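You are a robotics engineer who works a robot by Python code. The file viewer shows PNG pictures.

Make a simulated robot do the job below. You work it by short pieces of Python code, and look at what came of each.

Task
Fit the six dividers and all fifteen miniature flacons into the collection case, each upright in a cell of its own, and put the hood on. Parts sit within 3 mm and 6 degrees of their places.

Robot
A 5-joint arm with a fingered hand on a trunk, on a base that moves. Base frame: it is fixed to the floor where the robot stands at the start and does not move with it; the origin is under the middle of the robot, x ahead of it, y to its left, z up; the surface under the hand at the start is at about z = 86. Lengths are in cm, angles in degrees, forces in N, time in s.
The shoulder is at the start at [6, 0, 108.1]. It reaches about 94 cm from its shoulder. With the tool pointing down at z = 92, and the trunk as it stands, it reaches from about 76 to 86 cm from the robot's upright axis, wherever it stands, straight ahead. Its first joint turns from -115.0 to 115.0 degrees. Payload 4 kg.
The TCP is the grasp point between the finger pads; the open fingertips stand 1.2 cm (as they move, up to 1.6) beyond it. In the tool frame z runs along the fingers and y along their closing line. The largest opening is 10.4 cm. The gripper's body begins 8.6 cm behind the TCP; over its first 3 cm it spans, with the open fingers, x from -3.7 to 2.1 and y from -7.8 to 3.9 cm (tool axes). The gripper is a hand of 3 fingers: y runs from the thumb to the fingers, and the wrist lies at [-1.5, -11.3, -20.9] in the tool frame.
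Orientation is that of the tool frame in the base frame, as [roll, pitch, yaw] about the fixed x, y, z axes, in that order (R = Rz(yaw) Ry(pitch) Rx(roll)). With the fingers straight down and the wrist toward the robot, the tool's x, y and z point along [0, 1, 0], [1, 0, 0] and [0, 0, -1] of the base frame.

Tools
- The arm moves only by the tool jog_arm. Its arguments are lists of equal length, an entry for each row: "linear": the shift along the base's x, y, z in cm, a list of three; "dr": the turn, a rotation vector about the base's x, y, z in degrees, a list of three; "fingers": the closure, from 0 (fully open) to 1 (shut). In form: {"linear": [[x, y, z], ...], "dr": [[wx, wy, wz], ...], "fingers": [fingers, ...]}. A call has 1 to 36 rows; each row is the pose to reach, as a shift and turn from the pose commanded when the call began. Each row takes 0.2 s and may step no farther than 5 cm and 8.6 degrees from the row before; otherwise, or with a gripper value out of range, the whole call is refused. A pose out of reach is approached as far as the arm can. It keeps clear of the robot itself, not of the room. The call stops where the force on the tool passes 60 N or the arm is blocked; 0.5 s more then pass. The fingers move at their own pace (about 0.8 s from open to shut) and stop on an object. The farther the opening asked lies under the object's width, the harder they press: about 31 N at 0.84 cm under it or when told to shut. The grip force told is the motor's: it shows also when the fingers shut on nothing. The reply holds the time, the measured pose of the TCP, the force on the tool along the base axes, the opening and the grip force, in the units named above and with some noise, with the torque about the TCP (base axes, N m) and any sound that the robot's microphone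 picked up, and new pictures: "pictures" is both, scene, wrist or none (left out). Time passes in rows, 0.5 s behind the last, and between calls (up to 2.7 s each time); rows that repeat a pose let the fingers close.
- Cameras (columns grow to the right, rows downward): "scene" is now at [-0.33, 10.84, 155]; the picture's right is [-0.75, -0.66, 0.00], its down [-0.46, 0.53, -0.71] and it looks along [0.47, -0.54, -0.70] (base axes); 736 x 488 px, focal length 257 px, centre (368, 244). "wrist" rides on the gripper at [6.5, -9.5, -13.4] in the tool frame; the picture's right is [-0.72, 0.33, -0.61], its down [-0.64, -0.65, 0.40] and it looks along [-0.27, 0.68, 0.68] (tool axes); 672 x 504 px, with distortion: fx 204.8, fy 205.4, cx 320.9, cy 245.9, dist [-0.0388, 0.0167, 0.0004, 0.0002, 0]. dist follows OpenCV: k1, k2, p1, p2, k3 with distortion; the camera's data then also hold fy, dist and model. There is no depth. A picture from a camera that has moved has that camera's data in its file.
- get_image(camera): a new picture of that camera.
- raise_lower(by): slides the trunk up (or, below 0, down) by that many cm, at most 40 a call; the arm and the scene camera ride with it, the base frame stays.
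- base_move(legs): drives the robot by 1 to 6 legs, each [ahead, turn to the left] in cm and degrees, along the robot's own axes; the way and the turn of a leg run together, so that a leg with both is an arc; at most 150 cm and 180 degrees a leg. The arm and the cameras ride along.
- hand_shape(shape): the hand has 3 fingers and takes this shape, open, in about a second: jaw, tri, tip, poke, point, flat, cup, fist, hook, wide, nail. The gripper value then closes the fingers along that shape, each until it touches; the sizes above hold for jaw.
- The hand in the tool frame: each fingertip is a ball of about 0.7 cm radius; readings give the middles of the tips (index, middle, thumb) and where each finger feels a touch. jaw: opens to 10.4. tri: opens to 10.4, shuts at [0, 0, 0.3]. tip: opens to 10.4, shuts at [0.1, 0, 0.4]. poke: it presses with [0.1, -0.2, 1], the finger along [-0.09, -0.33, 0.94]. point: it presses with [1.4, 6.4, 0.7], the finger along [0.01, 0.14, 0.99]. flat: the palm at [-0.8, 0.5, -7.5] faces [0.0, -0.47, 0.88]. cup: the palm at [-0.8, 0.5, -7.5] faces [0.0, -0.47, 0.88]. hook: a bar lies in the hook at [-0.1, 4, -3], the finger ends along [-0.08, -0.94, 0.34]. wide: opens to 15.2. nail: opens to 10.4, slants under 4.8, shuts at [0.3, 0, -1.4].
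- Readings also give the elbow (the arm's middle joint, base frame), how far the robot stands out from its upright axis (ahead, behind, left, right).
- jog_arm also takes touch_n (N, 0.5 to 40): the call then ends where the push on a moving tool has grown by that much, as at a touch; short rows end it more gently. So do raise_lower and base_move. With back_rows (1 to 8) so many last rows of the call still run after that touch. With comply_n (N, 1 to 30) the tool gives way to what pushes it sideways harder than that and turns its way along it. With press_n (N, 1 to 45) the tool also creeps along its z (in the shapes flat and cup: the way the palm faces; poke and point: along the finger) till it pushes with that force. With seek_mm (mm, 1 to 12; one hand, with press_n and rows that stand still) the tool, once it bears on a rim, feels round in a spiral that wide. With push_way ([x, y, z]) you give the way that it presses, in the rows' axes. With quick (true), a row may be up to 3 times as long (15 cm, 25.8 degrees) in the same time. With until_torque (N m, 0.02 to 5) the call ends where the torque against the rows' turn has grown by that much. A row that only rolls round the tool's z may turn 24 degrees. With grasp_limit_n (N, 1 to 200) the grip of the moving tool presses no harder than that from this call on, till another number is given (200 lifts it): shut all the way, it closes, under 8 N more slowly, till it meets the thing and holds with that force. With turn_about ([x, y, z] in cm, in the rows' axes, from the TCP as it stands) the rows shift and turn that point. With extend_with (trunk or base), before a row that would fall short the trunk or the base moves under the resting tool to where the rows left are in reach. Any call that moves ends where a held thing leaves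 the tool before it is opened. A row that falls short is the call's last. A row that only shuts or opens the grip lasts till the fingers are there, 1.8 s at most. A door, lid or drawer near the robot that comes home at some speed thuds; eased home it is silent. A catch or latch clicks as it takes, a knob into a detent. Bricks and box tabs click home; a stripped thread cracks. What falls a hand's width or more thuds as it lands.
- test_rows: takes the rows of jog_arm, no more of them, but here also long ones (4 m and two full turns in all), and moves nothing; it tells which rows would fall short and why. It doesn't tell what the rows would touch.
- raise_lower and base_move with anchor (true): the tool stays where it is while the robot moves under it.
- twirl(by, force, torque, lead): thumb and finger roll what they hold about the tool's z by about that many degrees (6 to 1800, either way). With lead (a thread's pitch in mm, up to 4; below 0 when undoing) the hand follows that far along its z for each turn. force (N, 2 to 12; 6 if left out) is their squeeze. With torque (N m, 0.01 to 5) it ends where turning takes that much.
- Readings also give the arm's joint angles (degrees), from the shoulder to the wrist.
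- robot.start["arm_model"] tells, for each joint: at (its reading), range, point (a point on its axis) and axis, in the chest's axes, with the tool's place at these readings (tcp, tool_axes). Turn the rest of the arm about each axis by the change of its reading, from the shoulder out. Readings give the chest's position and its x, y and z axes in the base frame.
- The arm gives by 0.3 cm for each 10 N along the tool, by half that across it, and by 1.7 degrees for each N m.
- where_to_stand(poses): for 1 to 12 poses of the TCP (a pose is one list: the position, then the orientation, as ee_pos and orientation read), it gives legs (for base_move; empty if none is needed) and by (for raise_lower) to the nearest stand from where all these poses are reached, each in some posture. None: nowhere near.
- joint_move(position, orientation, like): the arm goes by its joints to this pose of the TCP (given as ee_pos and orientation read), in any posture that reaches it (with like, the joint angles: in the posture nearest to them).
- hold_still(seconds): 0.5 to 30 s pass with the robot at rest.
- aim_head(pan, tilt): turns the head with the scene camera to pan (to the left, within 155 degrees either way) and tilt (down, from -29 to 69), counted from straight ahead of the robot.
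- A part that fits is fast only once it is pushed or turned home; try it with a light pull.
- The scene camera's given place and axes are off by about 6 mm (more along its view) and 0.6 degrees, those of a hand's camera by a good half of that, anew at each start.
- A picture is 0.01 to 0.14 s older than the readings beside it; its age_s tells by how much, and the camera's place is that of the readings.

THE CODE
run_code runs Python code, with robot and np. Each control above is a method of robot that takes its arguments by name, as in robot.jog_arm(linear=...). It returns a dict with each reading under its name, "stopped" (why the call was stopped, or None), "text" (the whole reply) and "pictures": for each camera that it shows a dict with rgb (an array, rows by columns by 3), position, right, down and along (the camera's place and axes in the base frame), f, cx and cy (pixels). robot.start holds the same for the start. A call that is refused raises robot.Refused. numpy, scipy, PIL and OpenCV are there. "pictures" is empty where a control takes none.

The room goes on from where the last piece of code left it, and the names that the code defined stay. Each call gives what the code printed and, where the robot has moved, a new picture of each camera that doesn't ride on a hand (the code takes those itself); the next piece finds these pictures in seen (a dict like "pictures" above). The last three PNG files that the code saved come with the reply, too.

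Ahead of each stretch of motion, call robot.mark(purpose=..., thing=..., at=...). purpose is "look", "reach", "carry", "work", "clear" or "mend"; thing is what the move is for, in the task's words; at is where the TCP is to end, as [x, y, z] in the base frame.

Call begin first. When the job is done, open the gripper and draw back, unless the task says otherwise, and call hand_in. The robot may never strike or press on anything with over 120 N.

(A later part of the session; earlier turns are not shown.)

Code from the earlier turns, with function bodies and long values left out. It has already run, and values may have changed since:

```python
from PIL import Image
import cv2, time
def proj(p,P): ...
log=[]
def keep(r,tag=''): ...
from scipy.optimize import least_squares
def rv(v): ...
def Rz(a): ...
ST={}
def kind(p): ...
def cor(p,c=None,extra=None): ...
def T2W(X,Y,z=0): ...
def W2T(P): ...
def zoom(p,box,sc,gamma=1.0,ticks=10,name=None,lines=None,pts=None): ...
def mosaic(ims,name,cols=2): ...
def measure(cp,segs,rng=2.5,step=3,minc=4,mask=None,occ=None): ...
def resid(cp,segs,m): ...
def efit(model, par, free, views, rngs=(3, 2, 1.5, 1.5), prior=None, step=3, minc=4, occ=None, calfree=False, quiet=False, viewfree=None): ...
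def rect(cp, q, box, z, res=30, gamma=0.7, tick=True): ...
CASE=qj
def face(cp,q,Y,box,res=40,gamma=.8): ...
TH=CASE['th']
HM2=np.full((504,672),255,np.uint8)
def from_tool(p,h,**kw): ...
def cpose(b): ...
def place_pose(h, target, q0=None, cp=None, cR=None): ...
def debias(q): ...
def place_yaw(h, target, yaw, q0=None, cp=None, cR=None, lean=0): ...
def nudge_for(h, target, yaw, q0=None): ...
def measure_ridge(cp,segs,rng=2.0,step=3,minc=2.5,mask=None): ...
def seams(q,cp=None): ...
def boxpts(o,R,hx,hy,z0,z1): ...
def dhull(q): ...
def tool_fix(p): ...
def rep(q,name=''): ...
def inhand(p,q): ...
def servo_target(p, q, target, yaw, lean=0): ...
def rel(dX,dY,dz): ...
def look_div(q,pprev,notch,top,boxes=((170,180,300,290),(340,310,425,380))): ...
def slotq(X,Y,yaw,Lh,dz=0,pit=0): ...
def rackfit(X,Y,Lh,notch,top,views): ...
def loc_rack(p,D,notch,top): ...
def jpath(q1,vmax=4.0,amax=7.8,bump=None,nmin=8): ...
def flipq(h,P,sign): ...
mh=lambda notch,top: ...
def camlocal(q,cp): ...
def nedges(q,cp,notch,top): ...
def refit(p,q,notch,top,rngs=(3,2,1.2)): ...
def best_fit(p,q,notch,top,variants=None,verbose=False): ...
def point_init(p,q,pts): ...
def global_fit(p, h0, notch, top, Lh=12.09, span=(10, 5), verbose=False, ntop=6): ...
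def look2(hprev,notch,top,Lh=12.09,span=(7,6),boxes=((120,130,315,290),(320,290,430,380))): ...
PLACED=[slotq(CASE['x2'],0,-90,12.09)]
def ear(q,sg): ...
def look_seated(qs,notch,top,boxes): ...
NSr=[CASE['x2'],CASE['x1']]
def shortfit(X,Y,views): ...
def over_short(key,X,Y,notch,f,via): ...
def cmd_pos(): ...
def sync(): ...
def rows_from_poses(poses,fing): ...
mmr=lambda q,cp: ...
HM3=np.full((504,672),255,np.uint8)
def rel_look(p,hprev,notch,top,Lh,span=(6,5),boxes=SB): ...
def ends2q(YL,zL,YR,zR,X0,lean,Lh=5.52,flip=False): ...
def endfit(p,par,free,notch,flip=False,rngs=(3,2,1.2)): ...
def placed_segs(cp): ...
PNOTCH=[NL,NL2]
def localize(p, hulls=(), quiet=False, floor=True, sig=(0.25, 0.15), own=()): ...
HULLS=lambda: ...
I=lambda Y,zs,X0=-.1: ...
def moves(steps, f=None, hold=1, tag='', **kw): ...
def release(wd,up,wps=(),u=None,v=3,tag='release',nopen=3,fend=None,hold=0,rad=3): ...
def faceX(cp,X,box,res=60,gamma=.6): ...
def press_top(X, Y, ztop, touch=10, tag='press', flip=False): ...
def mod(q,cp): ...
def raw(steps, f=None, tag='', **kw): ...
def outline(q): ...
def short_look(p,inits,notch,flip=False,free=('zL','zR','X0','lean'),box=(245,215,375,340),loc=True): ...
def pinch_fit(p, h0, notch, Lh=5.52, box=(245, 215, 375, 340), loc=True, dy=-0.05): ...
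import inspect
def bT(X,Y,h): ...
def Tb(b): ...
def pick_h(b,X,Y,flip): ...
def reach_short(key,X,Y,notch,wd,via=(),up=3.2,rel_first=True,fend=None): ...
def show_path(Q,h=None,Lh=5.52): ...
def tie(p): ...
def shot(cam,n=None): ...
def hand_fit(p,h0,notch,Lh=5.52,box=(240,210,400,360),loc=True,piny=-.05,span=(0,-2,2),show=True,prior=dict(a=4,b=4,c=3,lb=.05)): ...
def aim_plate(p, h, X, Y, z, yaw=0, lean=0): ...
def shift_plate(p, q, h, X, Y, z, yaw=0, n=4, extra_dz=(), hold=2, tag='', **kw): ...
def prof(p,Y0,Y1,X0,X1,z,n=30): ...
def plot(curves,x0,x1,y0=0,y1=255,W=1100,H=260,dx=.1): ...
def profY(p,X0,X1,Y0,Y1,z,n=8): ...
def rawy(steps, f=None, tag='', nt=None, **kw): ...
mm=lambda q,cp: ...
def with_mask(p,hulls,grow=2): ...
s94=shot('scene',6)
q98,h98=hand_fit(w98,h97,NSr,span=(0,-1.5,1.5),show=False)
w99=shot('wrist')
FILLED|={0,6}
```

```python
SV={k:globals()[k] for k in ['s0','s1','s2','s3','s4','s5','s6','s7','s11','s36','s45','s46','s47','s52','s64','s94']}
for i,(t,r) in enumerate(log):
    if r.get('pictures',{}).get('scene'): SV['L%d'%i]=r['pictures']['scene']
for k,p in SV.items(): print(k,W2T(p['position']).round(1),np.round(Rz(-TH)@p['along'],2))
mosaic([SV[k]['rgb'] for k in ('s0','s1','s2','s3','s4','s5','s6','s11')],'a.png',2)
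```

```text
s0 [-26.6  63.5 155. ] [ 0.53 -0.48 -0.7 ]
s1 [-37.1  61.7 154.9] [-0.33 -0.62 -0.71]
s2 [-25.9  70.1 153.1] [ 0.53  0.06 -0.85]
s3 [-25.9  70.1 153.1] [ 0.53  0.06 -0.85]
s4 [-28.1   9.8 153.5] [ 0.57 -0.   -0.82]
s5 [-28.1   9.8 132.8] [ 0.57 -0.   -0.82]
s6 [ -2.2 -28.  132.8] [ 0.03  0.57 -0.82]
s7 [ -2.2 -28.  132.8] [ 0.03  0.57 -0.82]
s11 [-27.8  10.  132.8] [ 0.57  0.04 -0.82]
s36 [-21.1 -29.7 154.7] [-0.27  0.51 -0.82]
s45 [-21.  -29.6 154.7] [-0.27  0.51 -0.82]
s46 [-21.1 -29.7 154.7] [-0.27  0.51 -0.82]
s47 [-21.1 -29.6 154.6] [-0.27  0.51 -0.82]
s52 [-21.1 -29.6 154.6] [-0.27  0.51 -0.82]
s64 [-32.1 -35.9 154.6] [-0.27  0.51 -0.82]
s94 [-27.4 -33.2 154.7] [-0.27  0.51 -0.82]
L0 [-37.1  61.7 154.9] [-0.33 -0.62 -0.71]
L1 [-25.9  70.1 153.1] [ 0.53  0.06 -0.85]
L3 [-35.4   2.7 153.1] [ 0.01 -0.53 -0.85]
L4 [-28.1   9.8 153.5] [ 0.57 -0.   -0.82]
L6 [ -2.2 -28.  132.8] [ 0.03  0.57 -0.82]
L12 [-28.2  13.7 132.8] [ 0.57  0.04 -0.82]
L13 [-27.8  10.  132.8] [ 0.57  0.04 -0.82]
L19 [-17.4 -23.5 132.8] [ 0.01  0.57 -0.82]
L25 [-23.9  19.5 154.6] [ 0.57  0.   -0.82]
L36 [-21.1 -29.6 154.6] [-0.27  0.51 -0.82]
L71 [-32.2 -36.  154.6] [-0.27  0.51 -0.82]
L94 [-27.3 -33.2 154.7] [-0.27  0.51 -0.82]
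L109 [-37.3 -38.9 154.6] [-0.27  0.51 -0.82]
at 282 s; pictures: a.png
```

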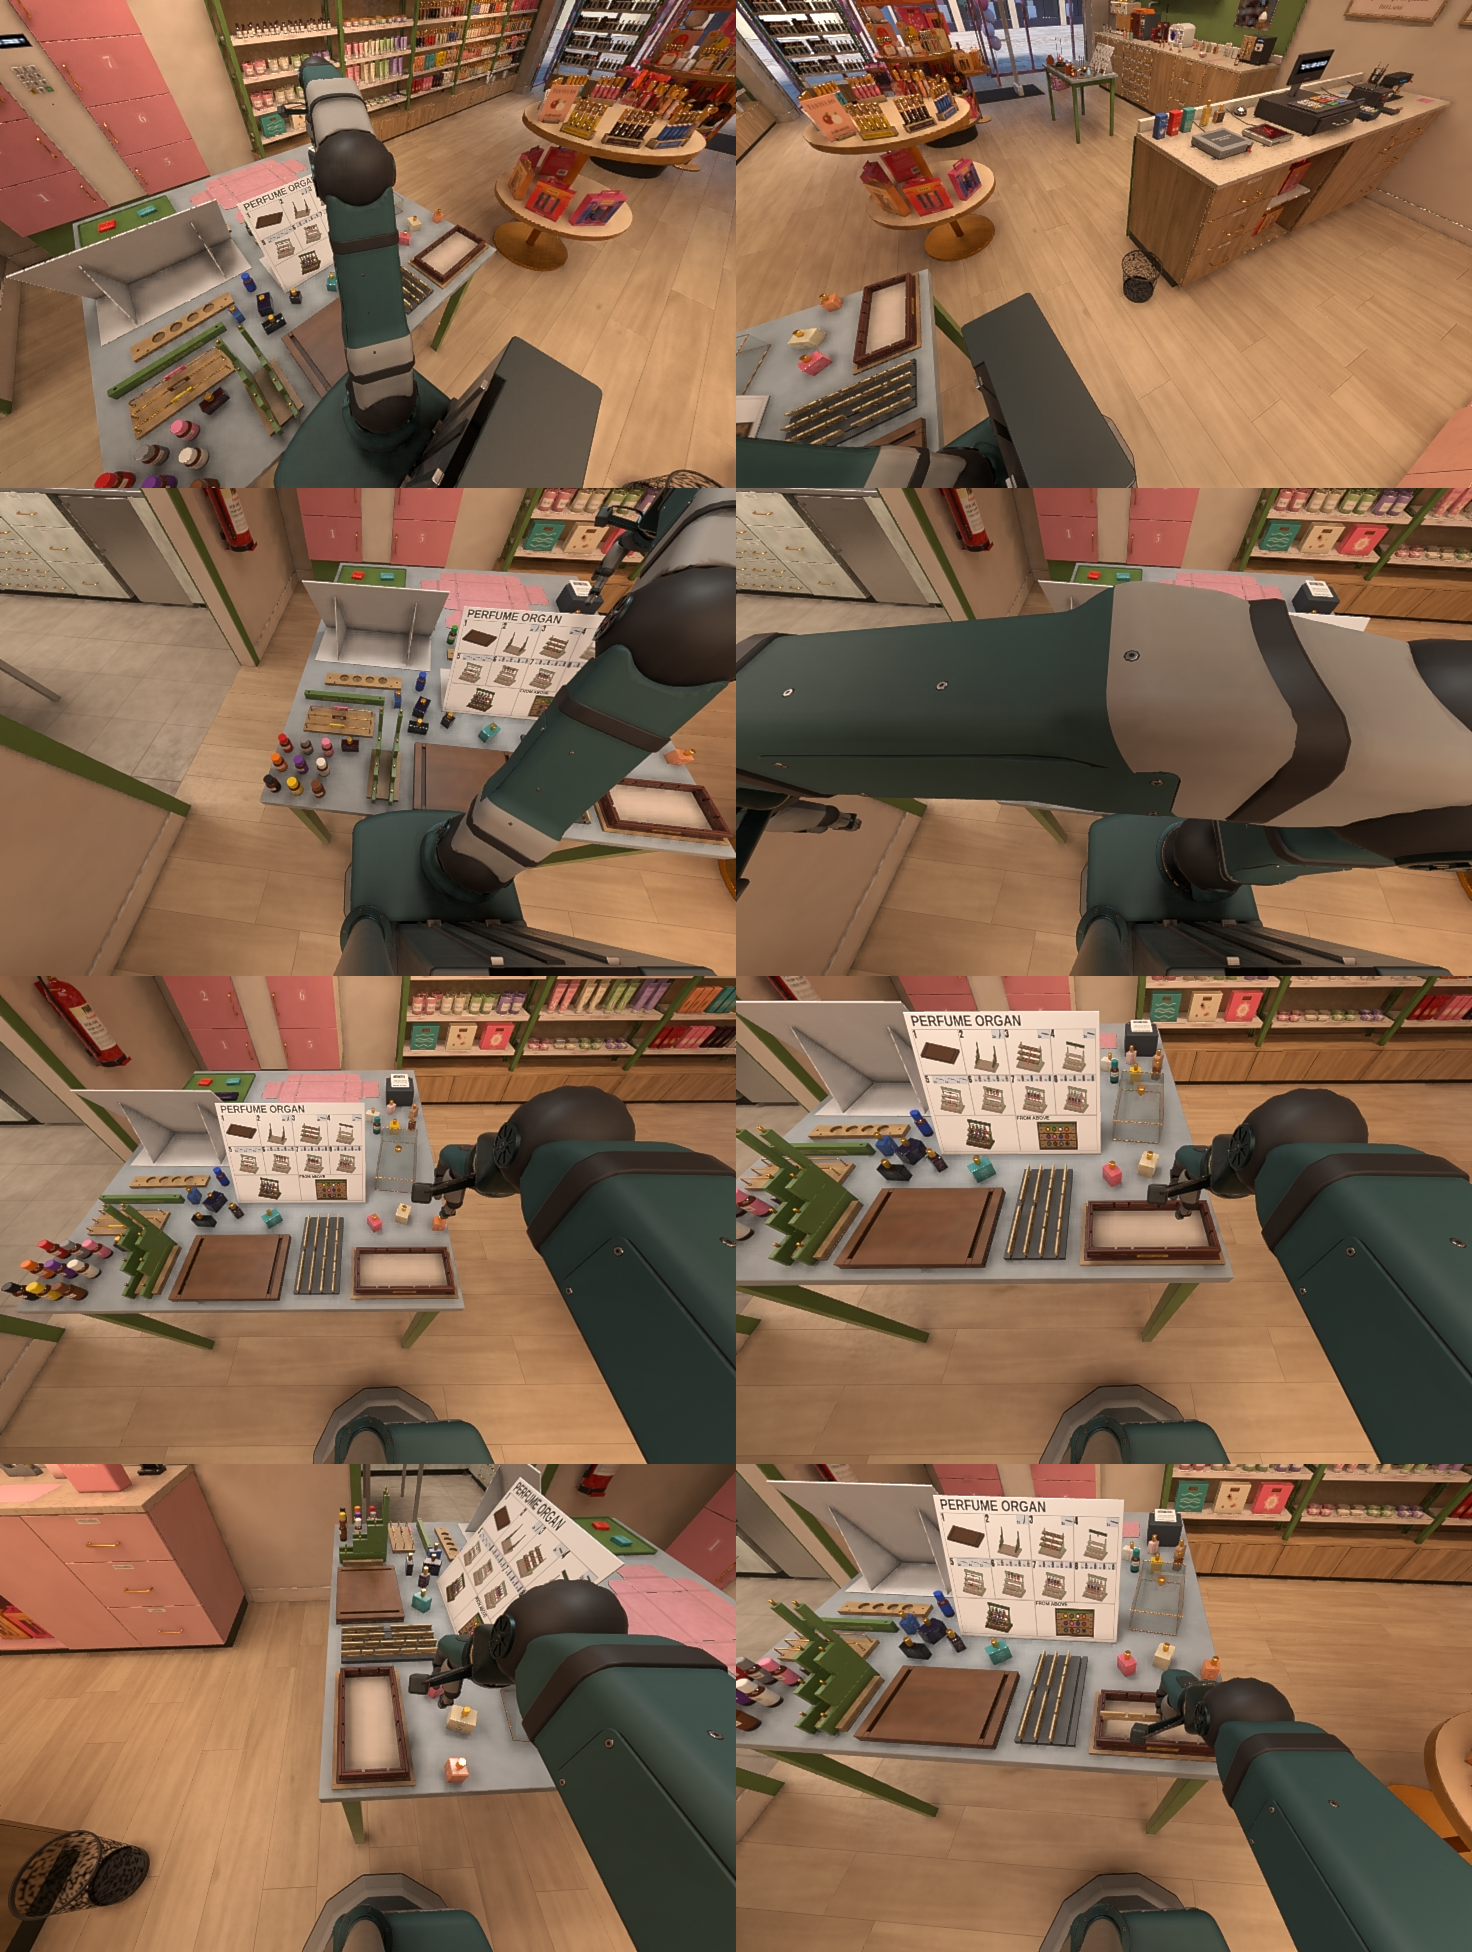

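```python
from scipy.ndimage import gaussian_filter, binary_dilation, binary_erosion
ZT=86.0
def rays(cp,U,V):
    if 'dist' in cp:
        K=np.array([[cp['f'],0,cp['cx']],[0,cp['fy'],cp['cy']],[0,0,1]])
        xy=cv2.undistortPointsIter(np.c_[U.ravel(),V.ravel()][:,None,:].astype(float),K,np.array(cp['dist'],float),None,None,(3,20,1e-8))[:,0]
    else: xy=np.c_[(U.ravel()-cp['cx'])/cp['f'],(V.ravel()-cp['cy'])/cp['f']]
    return np.array(cp['along'])+xy[:,:1]*cp['right']+xy[:,1:]*cp['down']
def fframe(F):
    R=Rz(TH+F['yaw'])@rv([F.get('rx',0),F.get('ry',0),0]); top=F['h']+F['ch']*.5
    o=T2W(F['X'],F['Y'],F.get('z',ZT))+[0,0,top]-R@[0,0,top]; return o,R
def fcorners(F,cap=True):
    o,R=fframe(F); P=boxpts(o,R,F['a']/2,F['b']/2,0,F['h'])
    return np.r_[P,boxpts(o,R,F['cr'],F['cr'],F['h'],F['h']+F['ch'])] if cap else P
def fsegs(F,col=(0,255,0)):
    o,R=fframe(F); P=fcorners(F,False); S=[(P[i],P[j],col) for i in range(8) for j in range(i+1,8) if bin(i^j).count('1')==1]
    for z in (F['h'],F['h']+F['ch']):
        c=[o+R@[F['cr']*np.cos(t),F['cr']*np.sin(t),z] for t in np.linspace(0,2*np.pi,13)]; S+=[(a,b,col) for a,b in zip(c,c[1:])]
    return S
def polyfill(uv,x0,y0,W,H,ss=1):
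    # soft coverage of a convex polygon, by signed distance
    uv=np.asarray(uv,float); c=uv.mean(0); Xg,Yg=np.meshgrid(np.arange(W)+x0,np.arange(H)+y0); cov=np.ones((H,W))
    d=np.roll(uv,-1,0)-uv; L=np.linalg.norm(d,axis=1); ok=L>1e-6; n=np.c_[-d[:,1],d[:,0]][ok]/L[ok,None]; a=uv[ok]
    n*=np.sign(((c-a)*n).sum(1))[:,None]
    sd=(Xg[...,None]-a[:,0])*n[:,0]+(Yg[...,None]-a[:,1])*n[:,1]
    return sd
def softcov(sd,sig):
    from scipy.special import ndtr
    return ndtr(sd.min(-1)/sig)
def hull2(uv): return uv[cv2.convexHull(uv.astype(np.float32),returnPoints=False)[:,0]]
CIRC=np.c_[np.cos(np.linspace(0,2*np.pi,16,endpoint=False)),np.sin(np.linspace(0,2*np.pi,16,endpoint=False))]
def flayers(F,cp,box,off=(0,0),sig=.75):
    x0,y0,x1,y1=box; W,H=x1-x0,y1-y0; o,R=fframe(F); L=(cp['position']-o)@R; a,b,h=F['a']/2,F['b']/2,F['h']
    pj=lambda P:proj(cp,o+np.asarray(P,float)@R.T)+off
    cov=lambda P:softcov(polyfill(hull2(pj(P)),x0,y0,W,H),sig)
    body=cov([[i*a,j*b,k] for i in (-1,1) for j in (-1,1) for k in (0,h)])
    sx,sy=np.sign(L[0]),np.sign(L[1])
    fs=[cov([[i*a,j*b,h] for i in (-1,1) for j in (-1,1)])*(L[2]>h),cov([[sx*a,j*b,k] for j in (-1,1) for k in (0,h)])*(abs(L[0])>a),cov([[i*a,sy*b,k] for i in (-1,1) for k in (0,h)])*(abs(L[1])>b)]
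    tot=sum(fs)+1e-9; fs=[f/tot*body for f in fs]
    c0=np.c_[CIRC*F['cr'],np.full(16,h)]; c1=c0+[0,0,F['ch']]
    cap=cov(np.r_[c0,c1]); ct=np.minimum(cov(c1),cap)
    return [f*(1-cap) for f in fs]+[cap-ct,ct],(1-body)*(1-cap)
def fbox(F,cp,m=4):
    uv=proj(cp,fcorners(F)); H,W=cp['rgb'].shape[:2]
    return (max(0,int(uv[:,0].min())-m),max(0,int(uv[:,1].min())-m),min(W,int(uv[:,0].max())+m+2),min(H,int(uv[:,1].max())+m+2))
def fprep(F,p,others=(),m=3,usemask=True):
    cp=cor(p); box=fbox(F,cp,m+1); x0,y0,x1,y1=box
    if x1-x0<5 or y1-y0<5: return None
    img=p['rgb'][y0:y1,x0:x1].astype(float); U,V=np.meshgrid(np.arange(x0,x1),np.arange(y0,y1))
    lay,bg=flayers(F,cp,box); w=binary_dilation(bg<.5,iterations=m).astype(float)
    if usemask:
        mk_=p.get('mask',HM2 if kind(p)=='w' else None)
        if mk_ is not None: w*=mk_[y0:y1,x0:x1]>0
    for G in others:
        if np.hypot(G['X']-F['X'],G['Y']-F['Y'])>18: continue
        ob=flayers(G,cp,box)[1]<.7; ob=binary_dilation(ob,iterations=1)
        near=np.linalg.norm(fframe(G)[0]-cp['position'])<np.linalg.norm(fframe(F)[0]-cp['position'])
        w*=~ob if near else ~(ob&(bg>.2))
    d=rays(cp,U,V); G=cp['position']+d*((ZT-cp['position'][2])/np.minimum(d[:,2],-1e-3))[:,None]
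    return dict(cp=cp,box=box,img=img,w=w,u=(U-U.mean())/20,v=(V-V.mean())/20,G=G,sig=.8 if kind(p)=='s' else .75)
def fres(F,V,off=(0,0),wt=None,full=False):
    lay,bg=flayers(F,V['cp'],V['box'],off,V['sig']); o,R=fframe(F); g=(V['G']-o)@R
    dd=np.hypot(np.maximum(abs(g[:,0])-F['a']/2,0),np.maximum(abs(g[:,1])-F['b']/2,0)).reshape(bg.shape)
    cols=lay+[bg]+[l*V[k] for l in lay[:3]+[bg] for k in 'uv']+[bg*np.exp(-dd/.9)]
    w=(V['w']*(1 if wt is None else wt)).ravel(); s=w>0
    A=np.stack([c.ravel() for c in cols],1); y=V['img'].reshape(-1,3); As=A[s]*w[s,None]
    lam=np.r_[np.full(6,1e-4),np.full(8,1.5),.3]
    X=np.linalg.solve(As.T@As+np.diag(lam),As.T@(y[s]*w[s,None]))
    if full: return (A@X).reshape(V['img'].shape),X
    return np.r_[(As@X-y[s]*w[s,None]).ravel(),(np.sqrt(lam)[6:,None]*X[6:]).ravel()]
def ffit(F,views,free=('X','Y','yaw','a','b','h','cr','ch'),others=(),soff=1.0,iters=2,prior=None,quiet=False,m=3):
    F=dict(F); F0=dict(F); offs=np.zeros((len(views),2)); pr=dict(X=5,Y=5,yaw=90,a=3,b=3,h=3,cr=.3,ch=.6,z=1,rx=5,ry=5); pr.update(prior or {})
    so_=np.broadcast_to(soff,len(views)).astype(float); use=so_>0
    for it in range(iters):
        Vs=[fprep(F,p,others,m) for p in views]; wts=[]
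        for V,of in zip(Vs,offs):
            if it==0: wts.append(None); continue
            e=np.linalg.norm(fres(F,V,of,full=True)[0]-V['img'],axis=2); wts.append(1/np.sqrt(1+(e/22)**2))
        n=len(free); sc=np.array([.1 if k not in('yaw','rx','ry') else 2 for k in free]+[.3]*(2*use.sum()))
        def unp(x):
            G=dict(F); G.update(zip(free,(x*sc)[:n])); o=np.zeros((len(views),2)); o[use]=(x*sc)[n:].reshape(-1,2); return G,o
        def f(x):
            G,o=unp(x); return np.concatenate([fres(G,V,of,wt)/14 for V,of,wt in zip(Vs,o,wts)]+[[(G[k]-F0[k])/pr[k] for k in free],(o[use]/so_[use,None]).ravel()])
        x0=np.r_[[F[k] for k in free],offs[use].ravel()]/sc
        s=least_squares(lambda d:f(x0+d),np.zeros(len(x0)),diff_step=None,max_nfev=10,jac=lambda d:(lambda f0:np.stack([(f(x0+d+.05*e)-f0)/.05 for e in np.eye(len(d))],1))(f(x0+d)))
        F,offs=unp(x0+s.x)
    sd=np.sqrt(np.diag(np.linalg.pinv(s.jac.T@s.jac)))*sc; ffit.offs=offs; ffit.rms=[float(np.sqrt(np.mean(fres(F,V,of)**2))) for V,of in zip(Vs,offs)]; ffit.sd=dict(zip(free,sd))
    if not quiet: print(' '.join('%s=%.2f(%.2f)'%(k,F[k],e) for k,e in zip(free,sd)),'rms',np.round(ffit.rms,1),'offs',offs.round(1).tolist())
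    return F
def fshow(F,views,offs=None,size=300,lines=True,gamma=.8):
    out=[]
    for j,p in enumerate(views):
        cp=dict(cor(p)); 
        if offs is not None: cp['cx']+=offs[j][0]; cp['cy']+=offs[j][1]
        uv=proj(cp,fcorners(F)); c=(uv.max(0)+uv.min(0))/2; r_=int((uv.max(0)-uv.min(0)).max()/2)+6; c=c.astype(int)
        out.append(zoom(cp,(c[0]-r_,c[1]-r_,c[0]+r_,c[1]+r_),size/(2*r_),gamma,0,lines=fsegs(F) if lines else None))
    return out
FL={}
mkF=lambda X,Y,yaw,a,b,h=4.5:dict(X=X,Y=Y,yaw=yaw,a=a,b=b,h=h,cr=.6,ch=1.8)
t0=time.time(); ims=[]
for k,F,vs in (('pink',mkF(15.2,7.3,30,3.8,2.6),('s94','s5','s1','s52')),('cream',mkF(19.3,-1.3,-25,4.7,3.5),('s94','s5','s6','s1')),('orange',mkF(14.8,-12.2,5,2.7,3.1),('s94','s6','s1','s52'))):
    vs=[SV[v] for v in vs]; FL[k]=ffit(F,vs,iters=3,soff=1.5); ims+=fshow(FL[k],vs,ffit.offs)
mosaic(ims,'a.png',4); print(time.time()-t0)
```

```text
X=14.98(0.03) Y=7.01(0.03) yaw=29.89(0.26) a=4.10(0.02) b=2.86(0.02) h=3.62(0.03) cr=0.62(0.01) ch=2.01(0.02) rms [10.9 10.3 12.  22.2] offs [[1.3, -0.7], [-1.5, -1.6], [-2.0, 1.1], [1.8, -1.1]]
X=18.65(0.03) Y=-2.21(0.02) yaw=-20.85(0.20) a=4.94(0.02) b=3.77(0.02) h=3.33(0.03) cr=0.64(0.01) ch=2.65(0.03) rms [12.  13.3 13.5 11.3] offs [[0.7, -3.2], [-2.2, -1.4], [-0.5, -3.9], [-1.0, 0.7]]
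X=14.51(0.02) Y=-12.98(0.02) yaw=-2.32(0.25) a=2.77(0.01) b=3.16(0.02) h=3.73(0.03) cr=0.63(0.01) ch=2.04(0.02) rms [12.9 13.1 11.8 12.6] offs [[1.7, -3.1], [1.3, -5.0], [-1.7, 2.5], [2.1, -3.2]]
37.299598932266235
at 282 s; pictures: a.png
```

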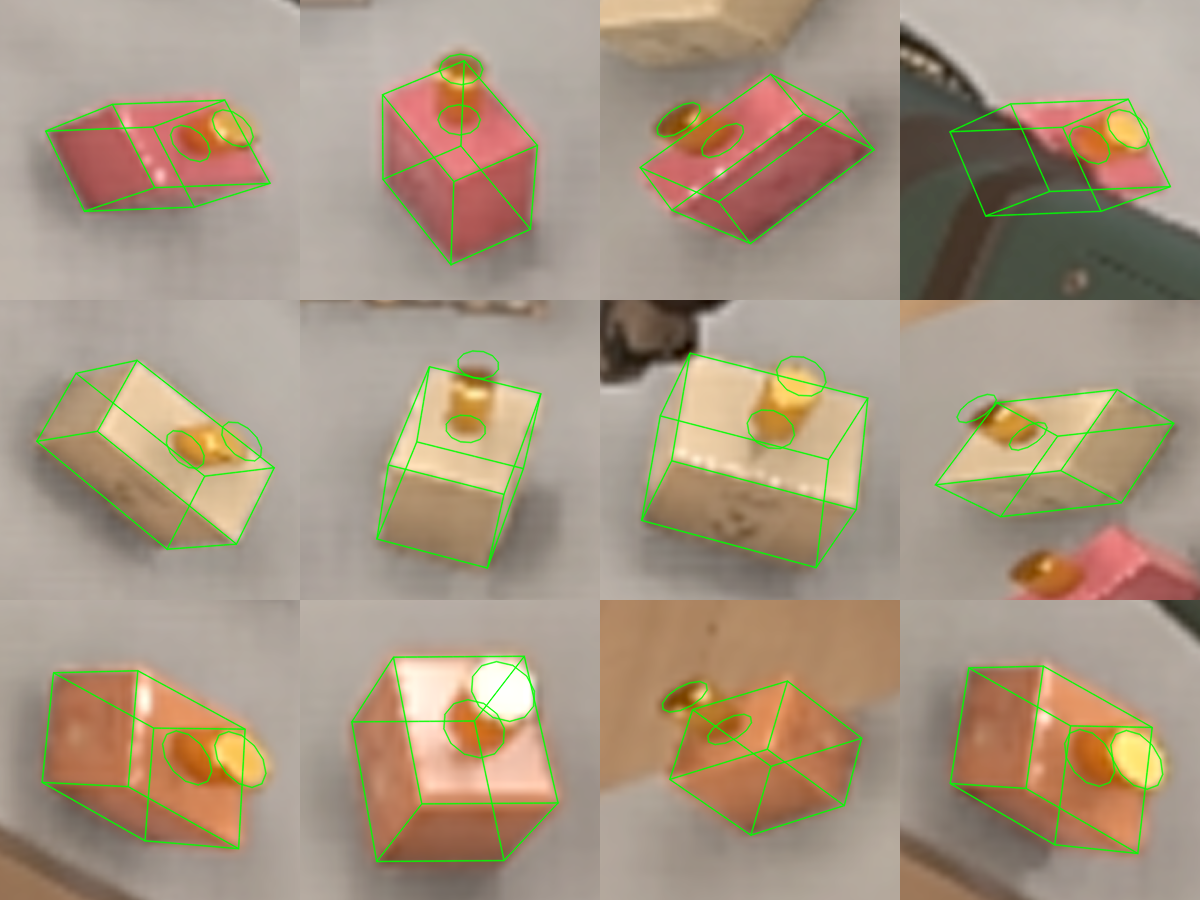

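```python
def around(p,X,Y,rad,size=500,z=88,gamma=.65,ticks=10,lines=None):
    cp=cor(p); uv=proj(cp,[T2W(X+a,Y+b,z+c) for a in(-rad,rad) for b in (-rad,rad) for c in (-2,3)]); c=((uv.max(0)+uv.min(0))/2).astype(int); r_=int((uv.max(0)-uv.min(0)).max()/2)
    return zoom(cp,(c[0]-r_,c[1]-r_,c[0]+r_,c[1]+r_),size/(2*r_),gamma,ticks,lines=lines)
mosaic([around(SV[k],24,55,12) for k in ('s0','s2','s4','s5','s6','s94')],'a.png',3)
mosaic([rect(cor(SV[k]),CASE,(5,45,30,90),86,res=12,gamma=.6) for k in ('s2','s5','s0','s94')],'b.png',2)
```

```text
at 282 s; pictures: a.png, b.png
```

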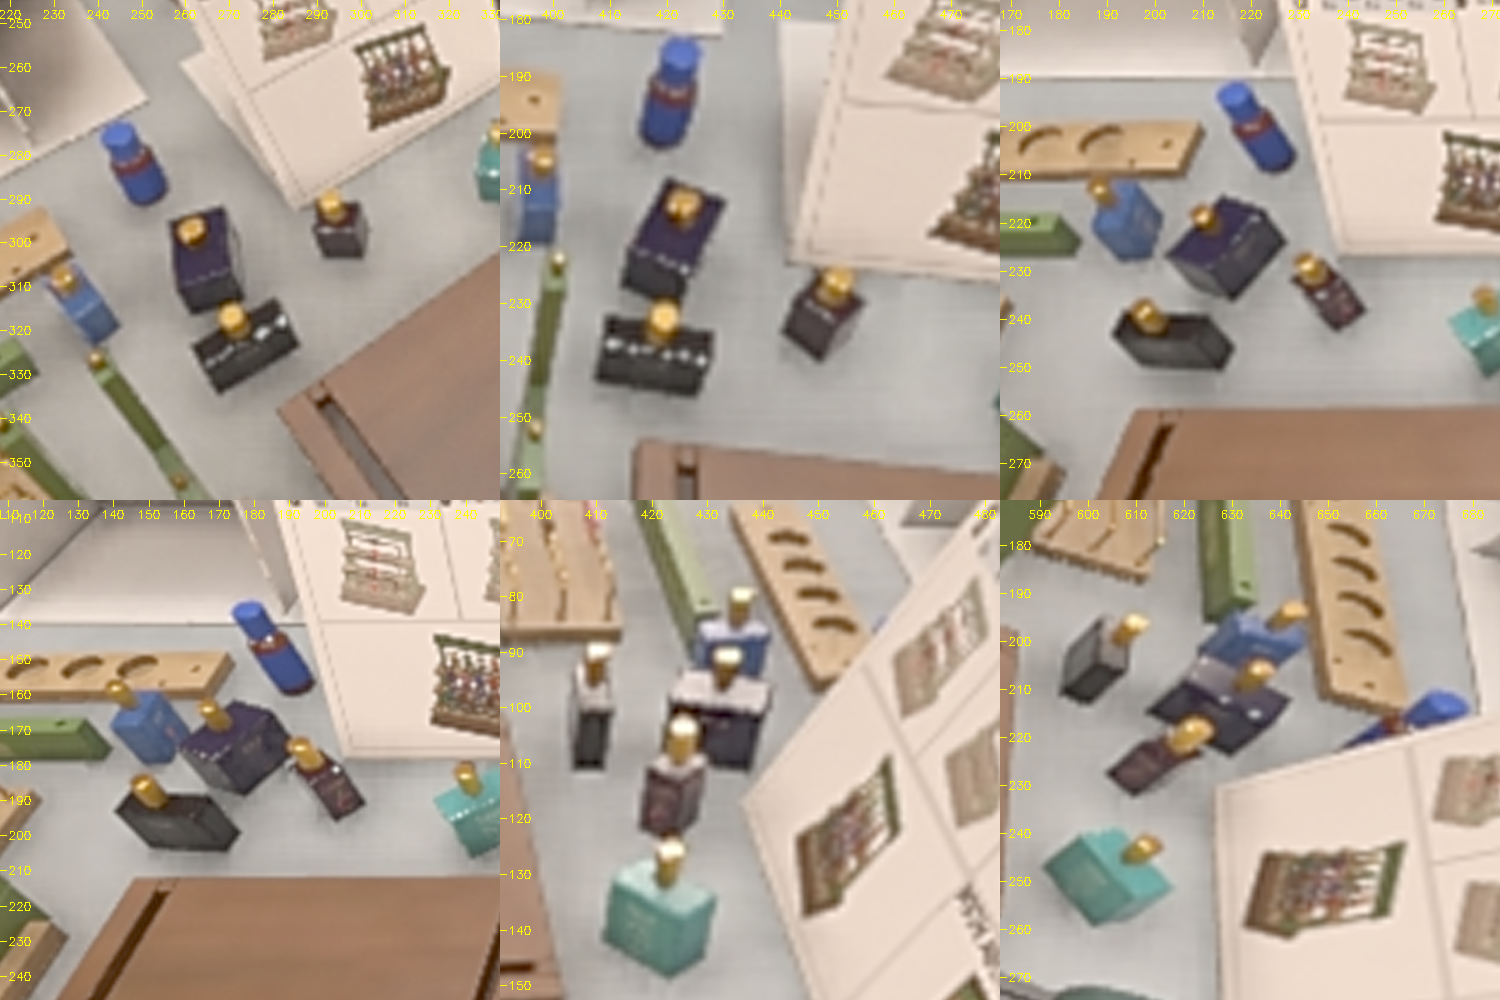

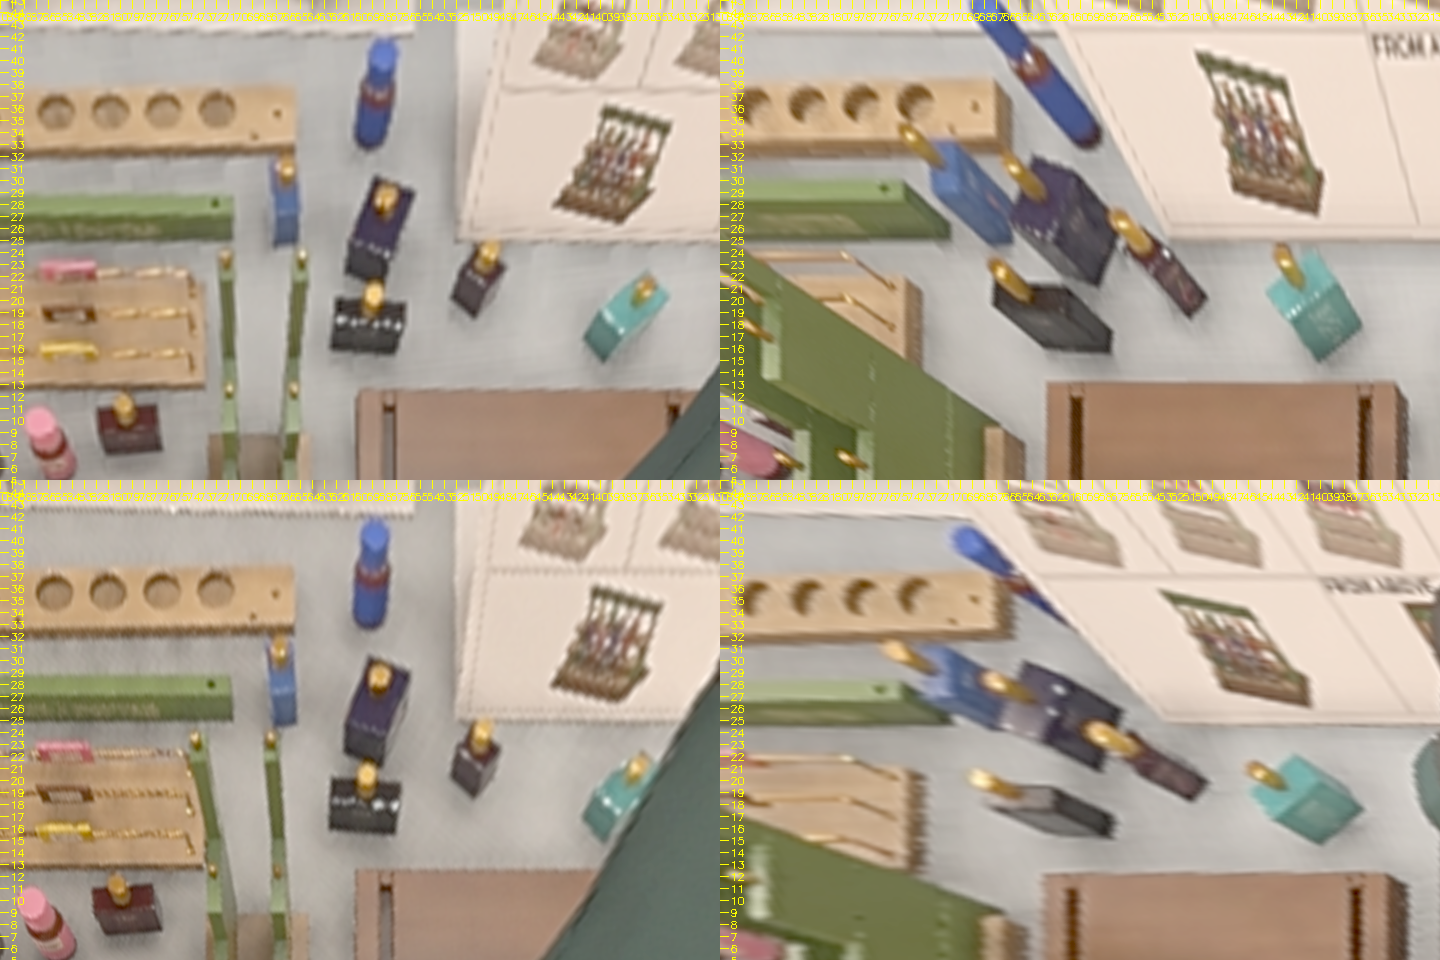

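```python
def recentre(F,views,offs,w=None):
    cps=[cor(p) for p in views]; c=lambda X,Y:T2W(X,Y,F.get('z',ZT)+F['h']*.7)
    uv=[proj(cp,c(F['X'],F['Y']))[0]+o for cp,o in zip(cps,offs)]; w=np.ones(len(views)) if w is None else np.array(w)
    s=least_squares(lambda x:np.concatenate([k*(proj(cp,c(*x))[0]-u) for cp,u,k in zip(cps,uv,w)]),[F['X'],F['Y']])
    G=dict(F,X=s.x[0],Y=s.x[1]); return G,np.array([u-proj(cp,c(*s.x))[0] for cp,u in zip(cps,uv)])
def fitS(k,F,vs,**kw):
    vs=[SV[v] if isinstance(v,str) else v for v in vs]; oth=[G for j,G in FL.items() if j!=k]
    F=ffit(F,vs,iters=2,soff=1.5,others=oth,quiet=True,**kw); F,o=recentre(F,vs,ffit.offs)
    F=ffit(F,vs,iters=2,soff=1.5,others=oth,quiet=True,**kw); F,o=recentre(F,vs,ffit.offs); FL[k]=F
    print(k,' '.join('%s=%.2f'%(j,F[j]) for j in ('X','Y','yaw','a','b','h','cr','ch')),np.round(ffit.rms,0),o.round(1).tolist()); return fshow(F,vs,o,size=240)
mkF=lambda X,Y,yaw,a,b,h=3.6:dict(X=X,Y=Y,yaw=yaw,a=a,b=b,h=h,cr=.62,ch=2.0)
INI=dict(teal=(mkF(17.7,38.6,-40,4.9,2.9),('s2','s4','s5','s6','s94')),dbrown=(mkF(20.5,50.6,-30,2.5,2.1),('s0','s2','s4','s5','s94')),black=(mkF(16.8,59.3,88,5.7,2.1),('s0','s2','s4','s5','s94')),
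 navy=(mkF(24.6,59,-20,5.7,3.7),('s0','s2','s4','s5','s94')),blue=(mkF(26.7,66.2,0,4,2.1),('s0','s2','s4','s5','s94')),maroon=(mkF(8.3,79.2,95,4.9,2.1),('s0','s2')))
for k,(F,vs) in INI.items(): FL[k]=F
ims=[]; pr=dict(cr=.03,ch=.1)
for k,(F,vs) in INI.items():
    o=fitS(k,F,vs,prior=pr); ims+=o+[o[0]*0]*(5-len(o))
mosaic(ims,'a.png',5)
```

```text
teal X=17.10 Y=38.96 yaw=-49.46 a=4.82 b=2.89 h=3.78 cr=0.64 ch=1.91 [12. 11. 13. 11. 11.] [[0.2, -0.0], [0.1, -0.1], [-0.1, -0.3], [0.2, -0.5], [-0.6, 0.2]]
dbrown X=19.95 Y=50.90 yaw=-40.08 a=2.52 b=2.81 h=3.75 cr=0.68 ch=1.66 [16. 15. 18. 19. 18.] [[0.1, -0.4], [0.4, -0.3], [-0.3, -0.0], [-0.4, -0.3], [-0.4, -0.1]]
black X=16.38 Y=59.84 yaw=85.20 a=5.63 b=2.18 h=3.64 cr=0.63 ch=1.96 [22. 20. 13. 16. 14.] [[0.1, -0.4], [0.4, -0.2], [-0.1, -0.1], [-0.3, -0.4], [-0.6, -0.4]]
navy X=23.99 Y=58.87 yaw=-21.37 a=5.64 b=3.57 h=3.65 cr=0.73 ch=1.92 [10. 12. 12. 12. 15.] [[0.1, -0.4], [0.4, -0.2], [-0.3, -0.2], [-0.3, -0.4], [-0.5, -0.1]]
blue X=26.29 Y=66.53 yaw=7.04 a=4.06 b=2.12 h=3.69 cr=0.68 ch=1.77 [19. 18. 17. 18. 22.] [[-0.1, -0.0], [0.1, -0.4], [0.1, -0.1], [0.1, -0.3], [-0.7, -0.4]]
maroon X=8.07 Y=78.84 yaw=94.55 a=4.96 b=2.17 h=3.74 cr=0.64 ch=1.82 [15. 17.] [[0.0, 0.0], [-0.0, -0.0]]
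at 282 s; pictures: a.png
```

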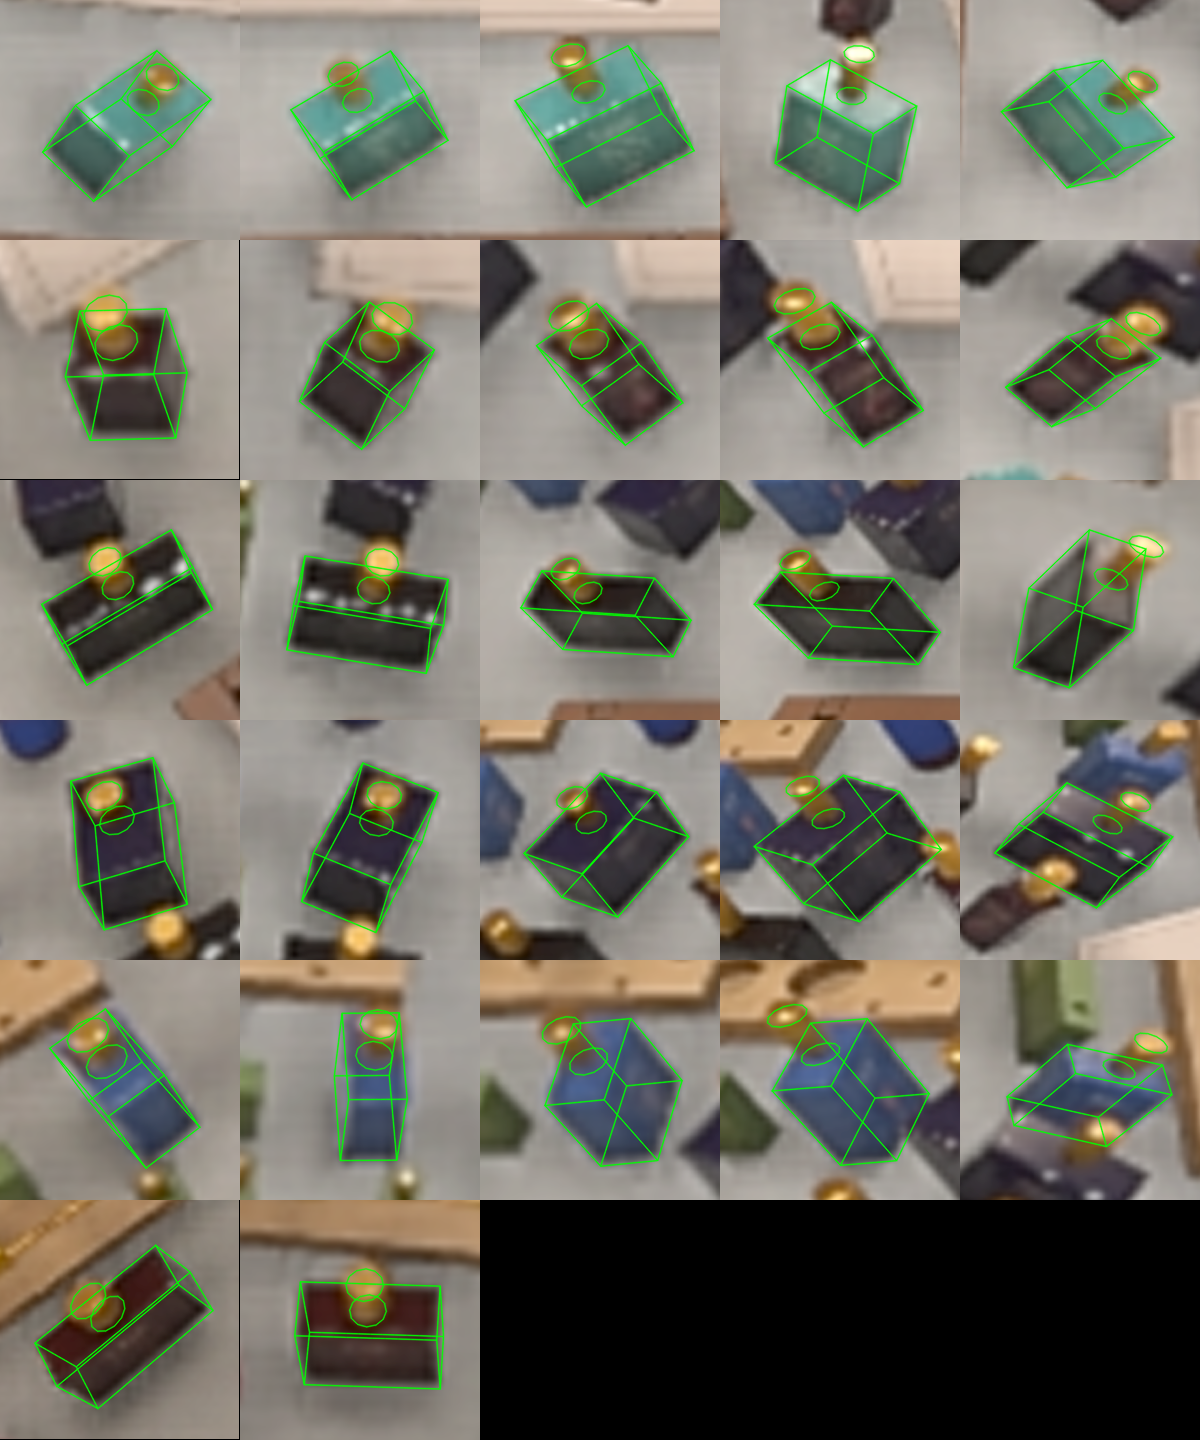

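```python
ims=[]
for k,vs in (('pink',('s94','s5','s1')),('cream',('s94','s5','s6','s1')),('orange',('s94','s6','s1','s52'))):
    F=dict(FL[k],h=3.65,cr=.63,ch=1.95); F,o=recentre(F,[SV[vs[0]]],[[0,0]]); 
    F=dict(F,**dict(pink=dict(X=15.2,Y=7.3),cream=dict(X=19.2,Y=-1.5),orange=dict(X=14.9,Y=-12.1))[k]); ims+=fitS(k,F,vs,prior=pr)
mosaic([around(SV[k],62,-5,15,size=700) for k in ('s4','s5','s11','L25')],'a.png',2)
Image.fromarray(rect(cor(SV['s4']),CASE,(25,100,-18,22),86,res=14,gamma=.7)).save('b.png')
```

```text
pink X=15.31 Y=7.31 yaw=30.81 a=4.14 b=2.85 h=3.59 cr=0.63 ch=2.06 [11. 10. 12.] [[-0.2, -0.3], [-0.3, -0.6], [-0.1, -0.6]]
cream X=18.72 Y=-1.55 yaw=-20.89 a=4.93 b=3.77 h=3.37 cr=0.64 ch=2.07 [12. 13. 12. 11.] [[0.2, -0.4], [0.4, -1.1], [-0.1, -1.1], [0.0, -1.4]]
orange X=14.86 Y=-12.16 yaw=-1.98 a=2.78 b=3.15 h=3.73 cr=0.63 ch=2.08 [13. 13. 12. 12.] [[-0.3, 0.1], [0.5, -0.4], [0.1, -0.1], [-0.2, 0.1]]
at 282 s; pictures: a.png, b.png
```

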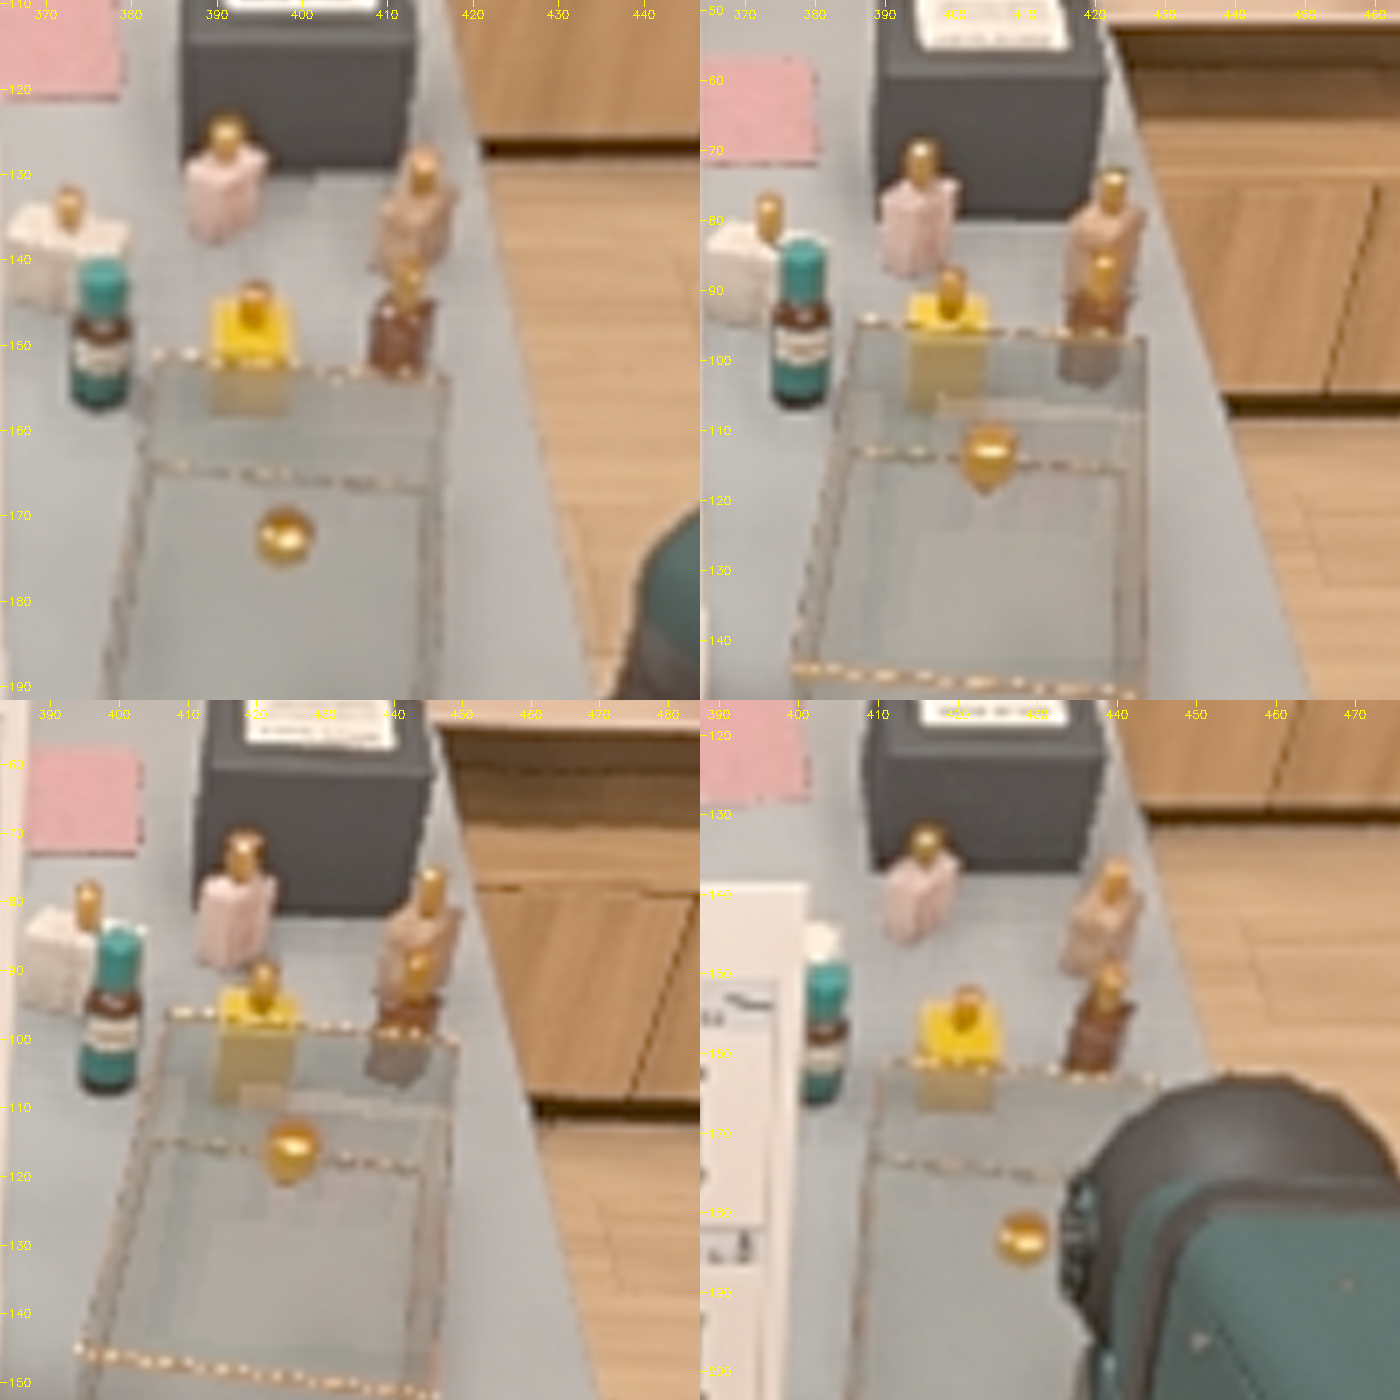

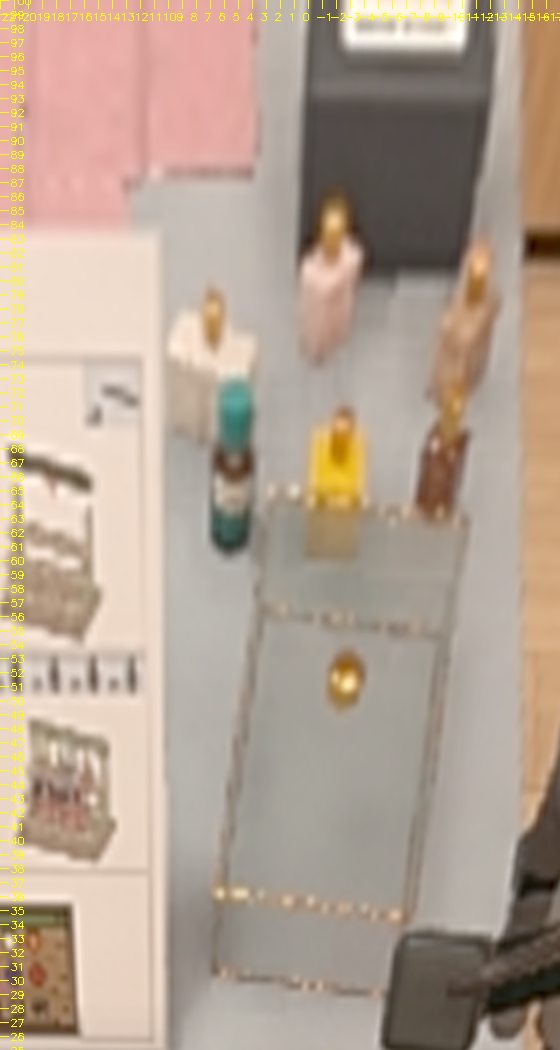

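```python
mosaic([zoom(SV['s4'],(60,100,440,330),2.6,1,20),zoom(SV['s5'],(0,10,440,280),2.25,1,20),zoom(SV['s2'],(250,70,630,330),2.6,1,20),zoom(SV['s6'],(320,0,700,230),2.6,1,20)],'a.png',2)
```

```text
at 282 s; pictures: a.png
```

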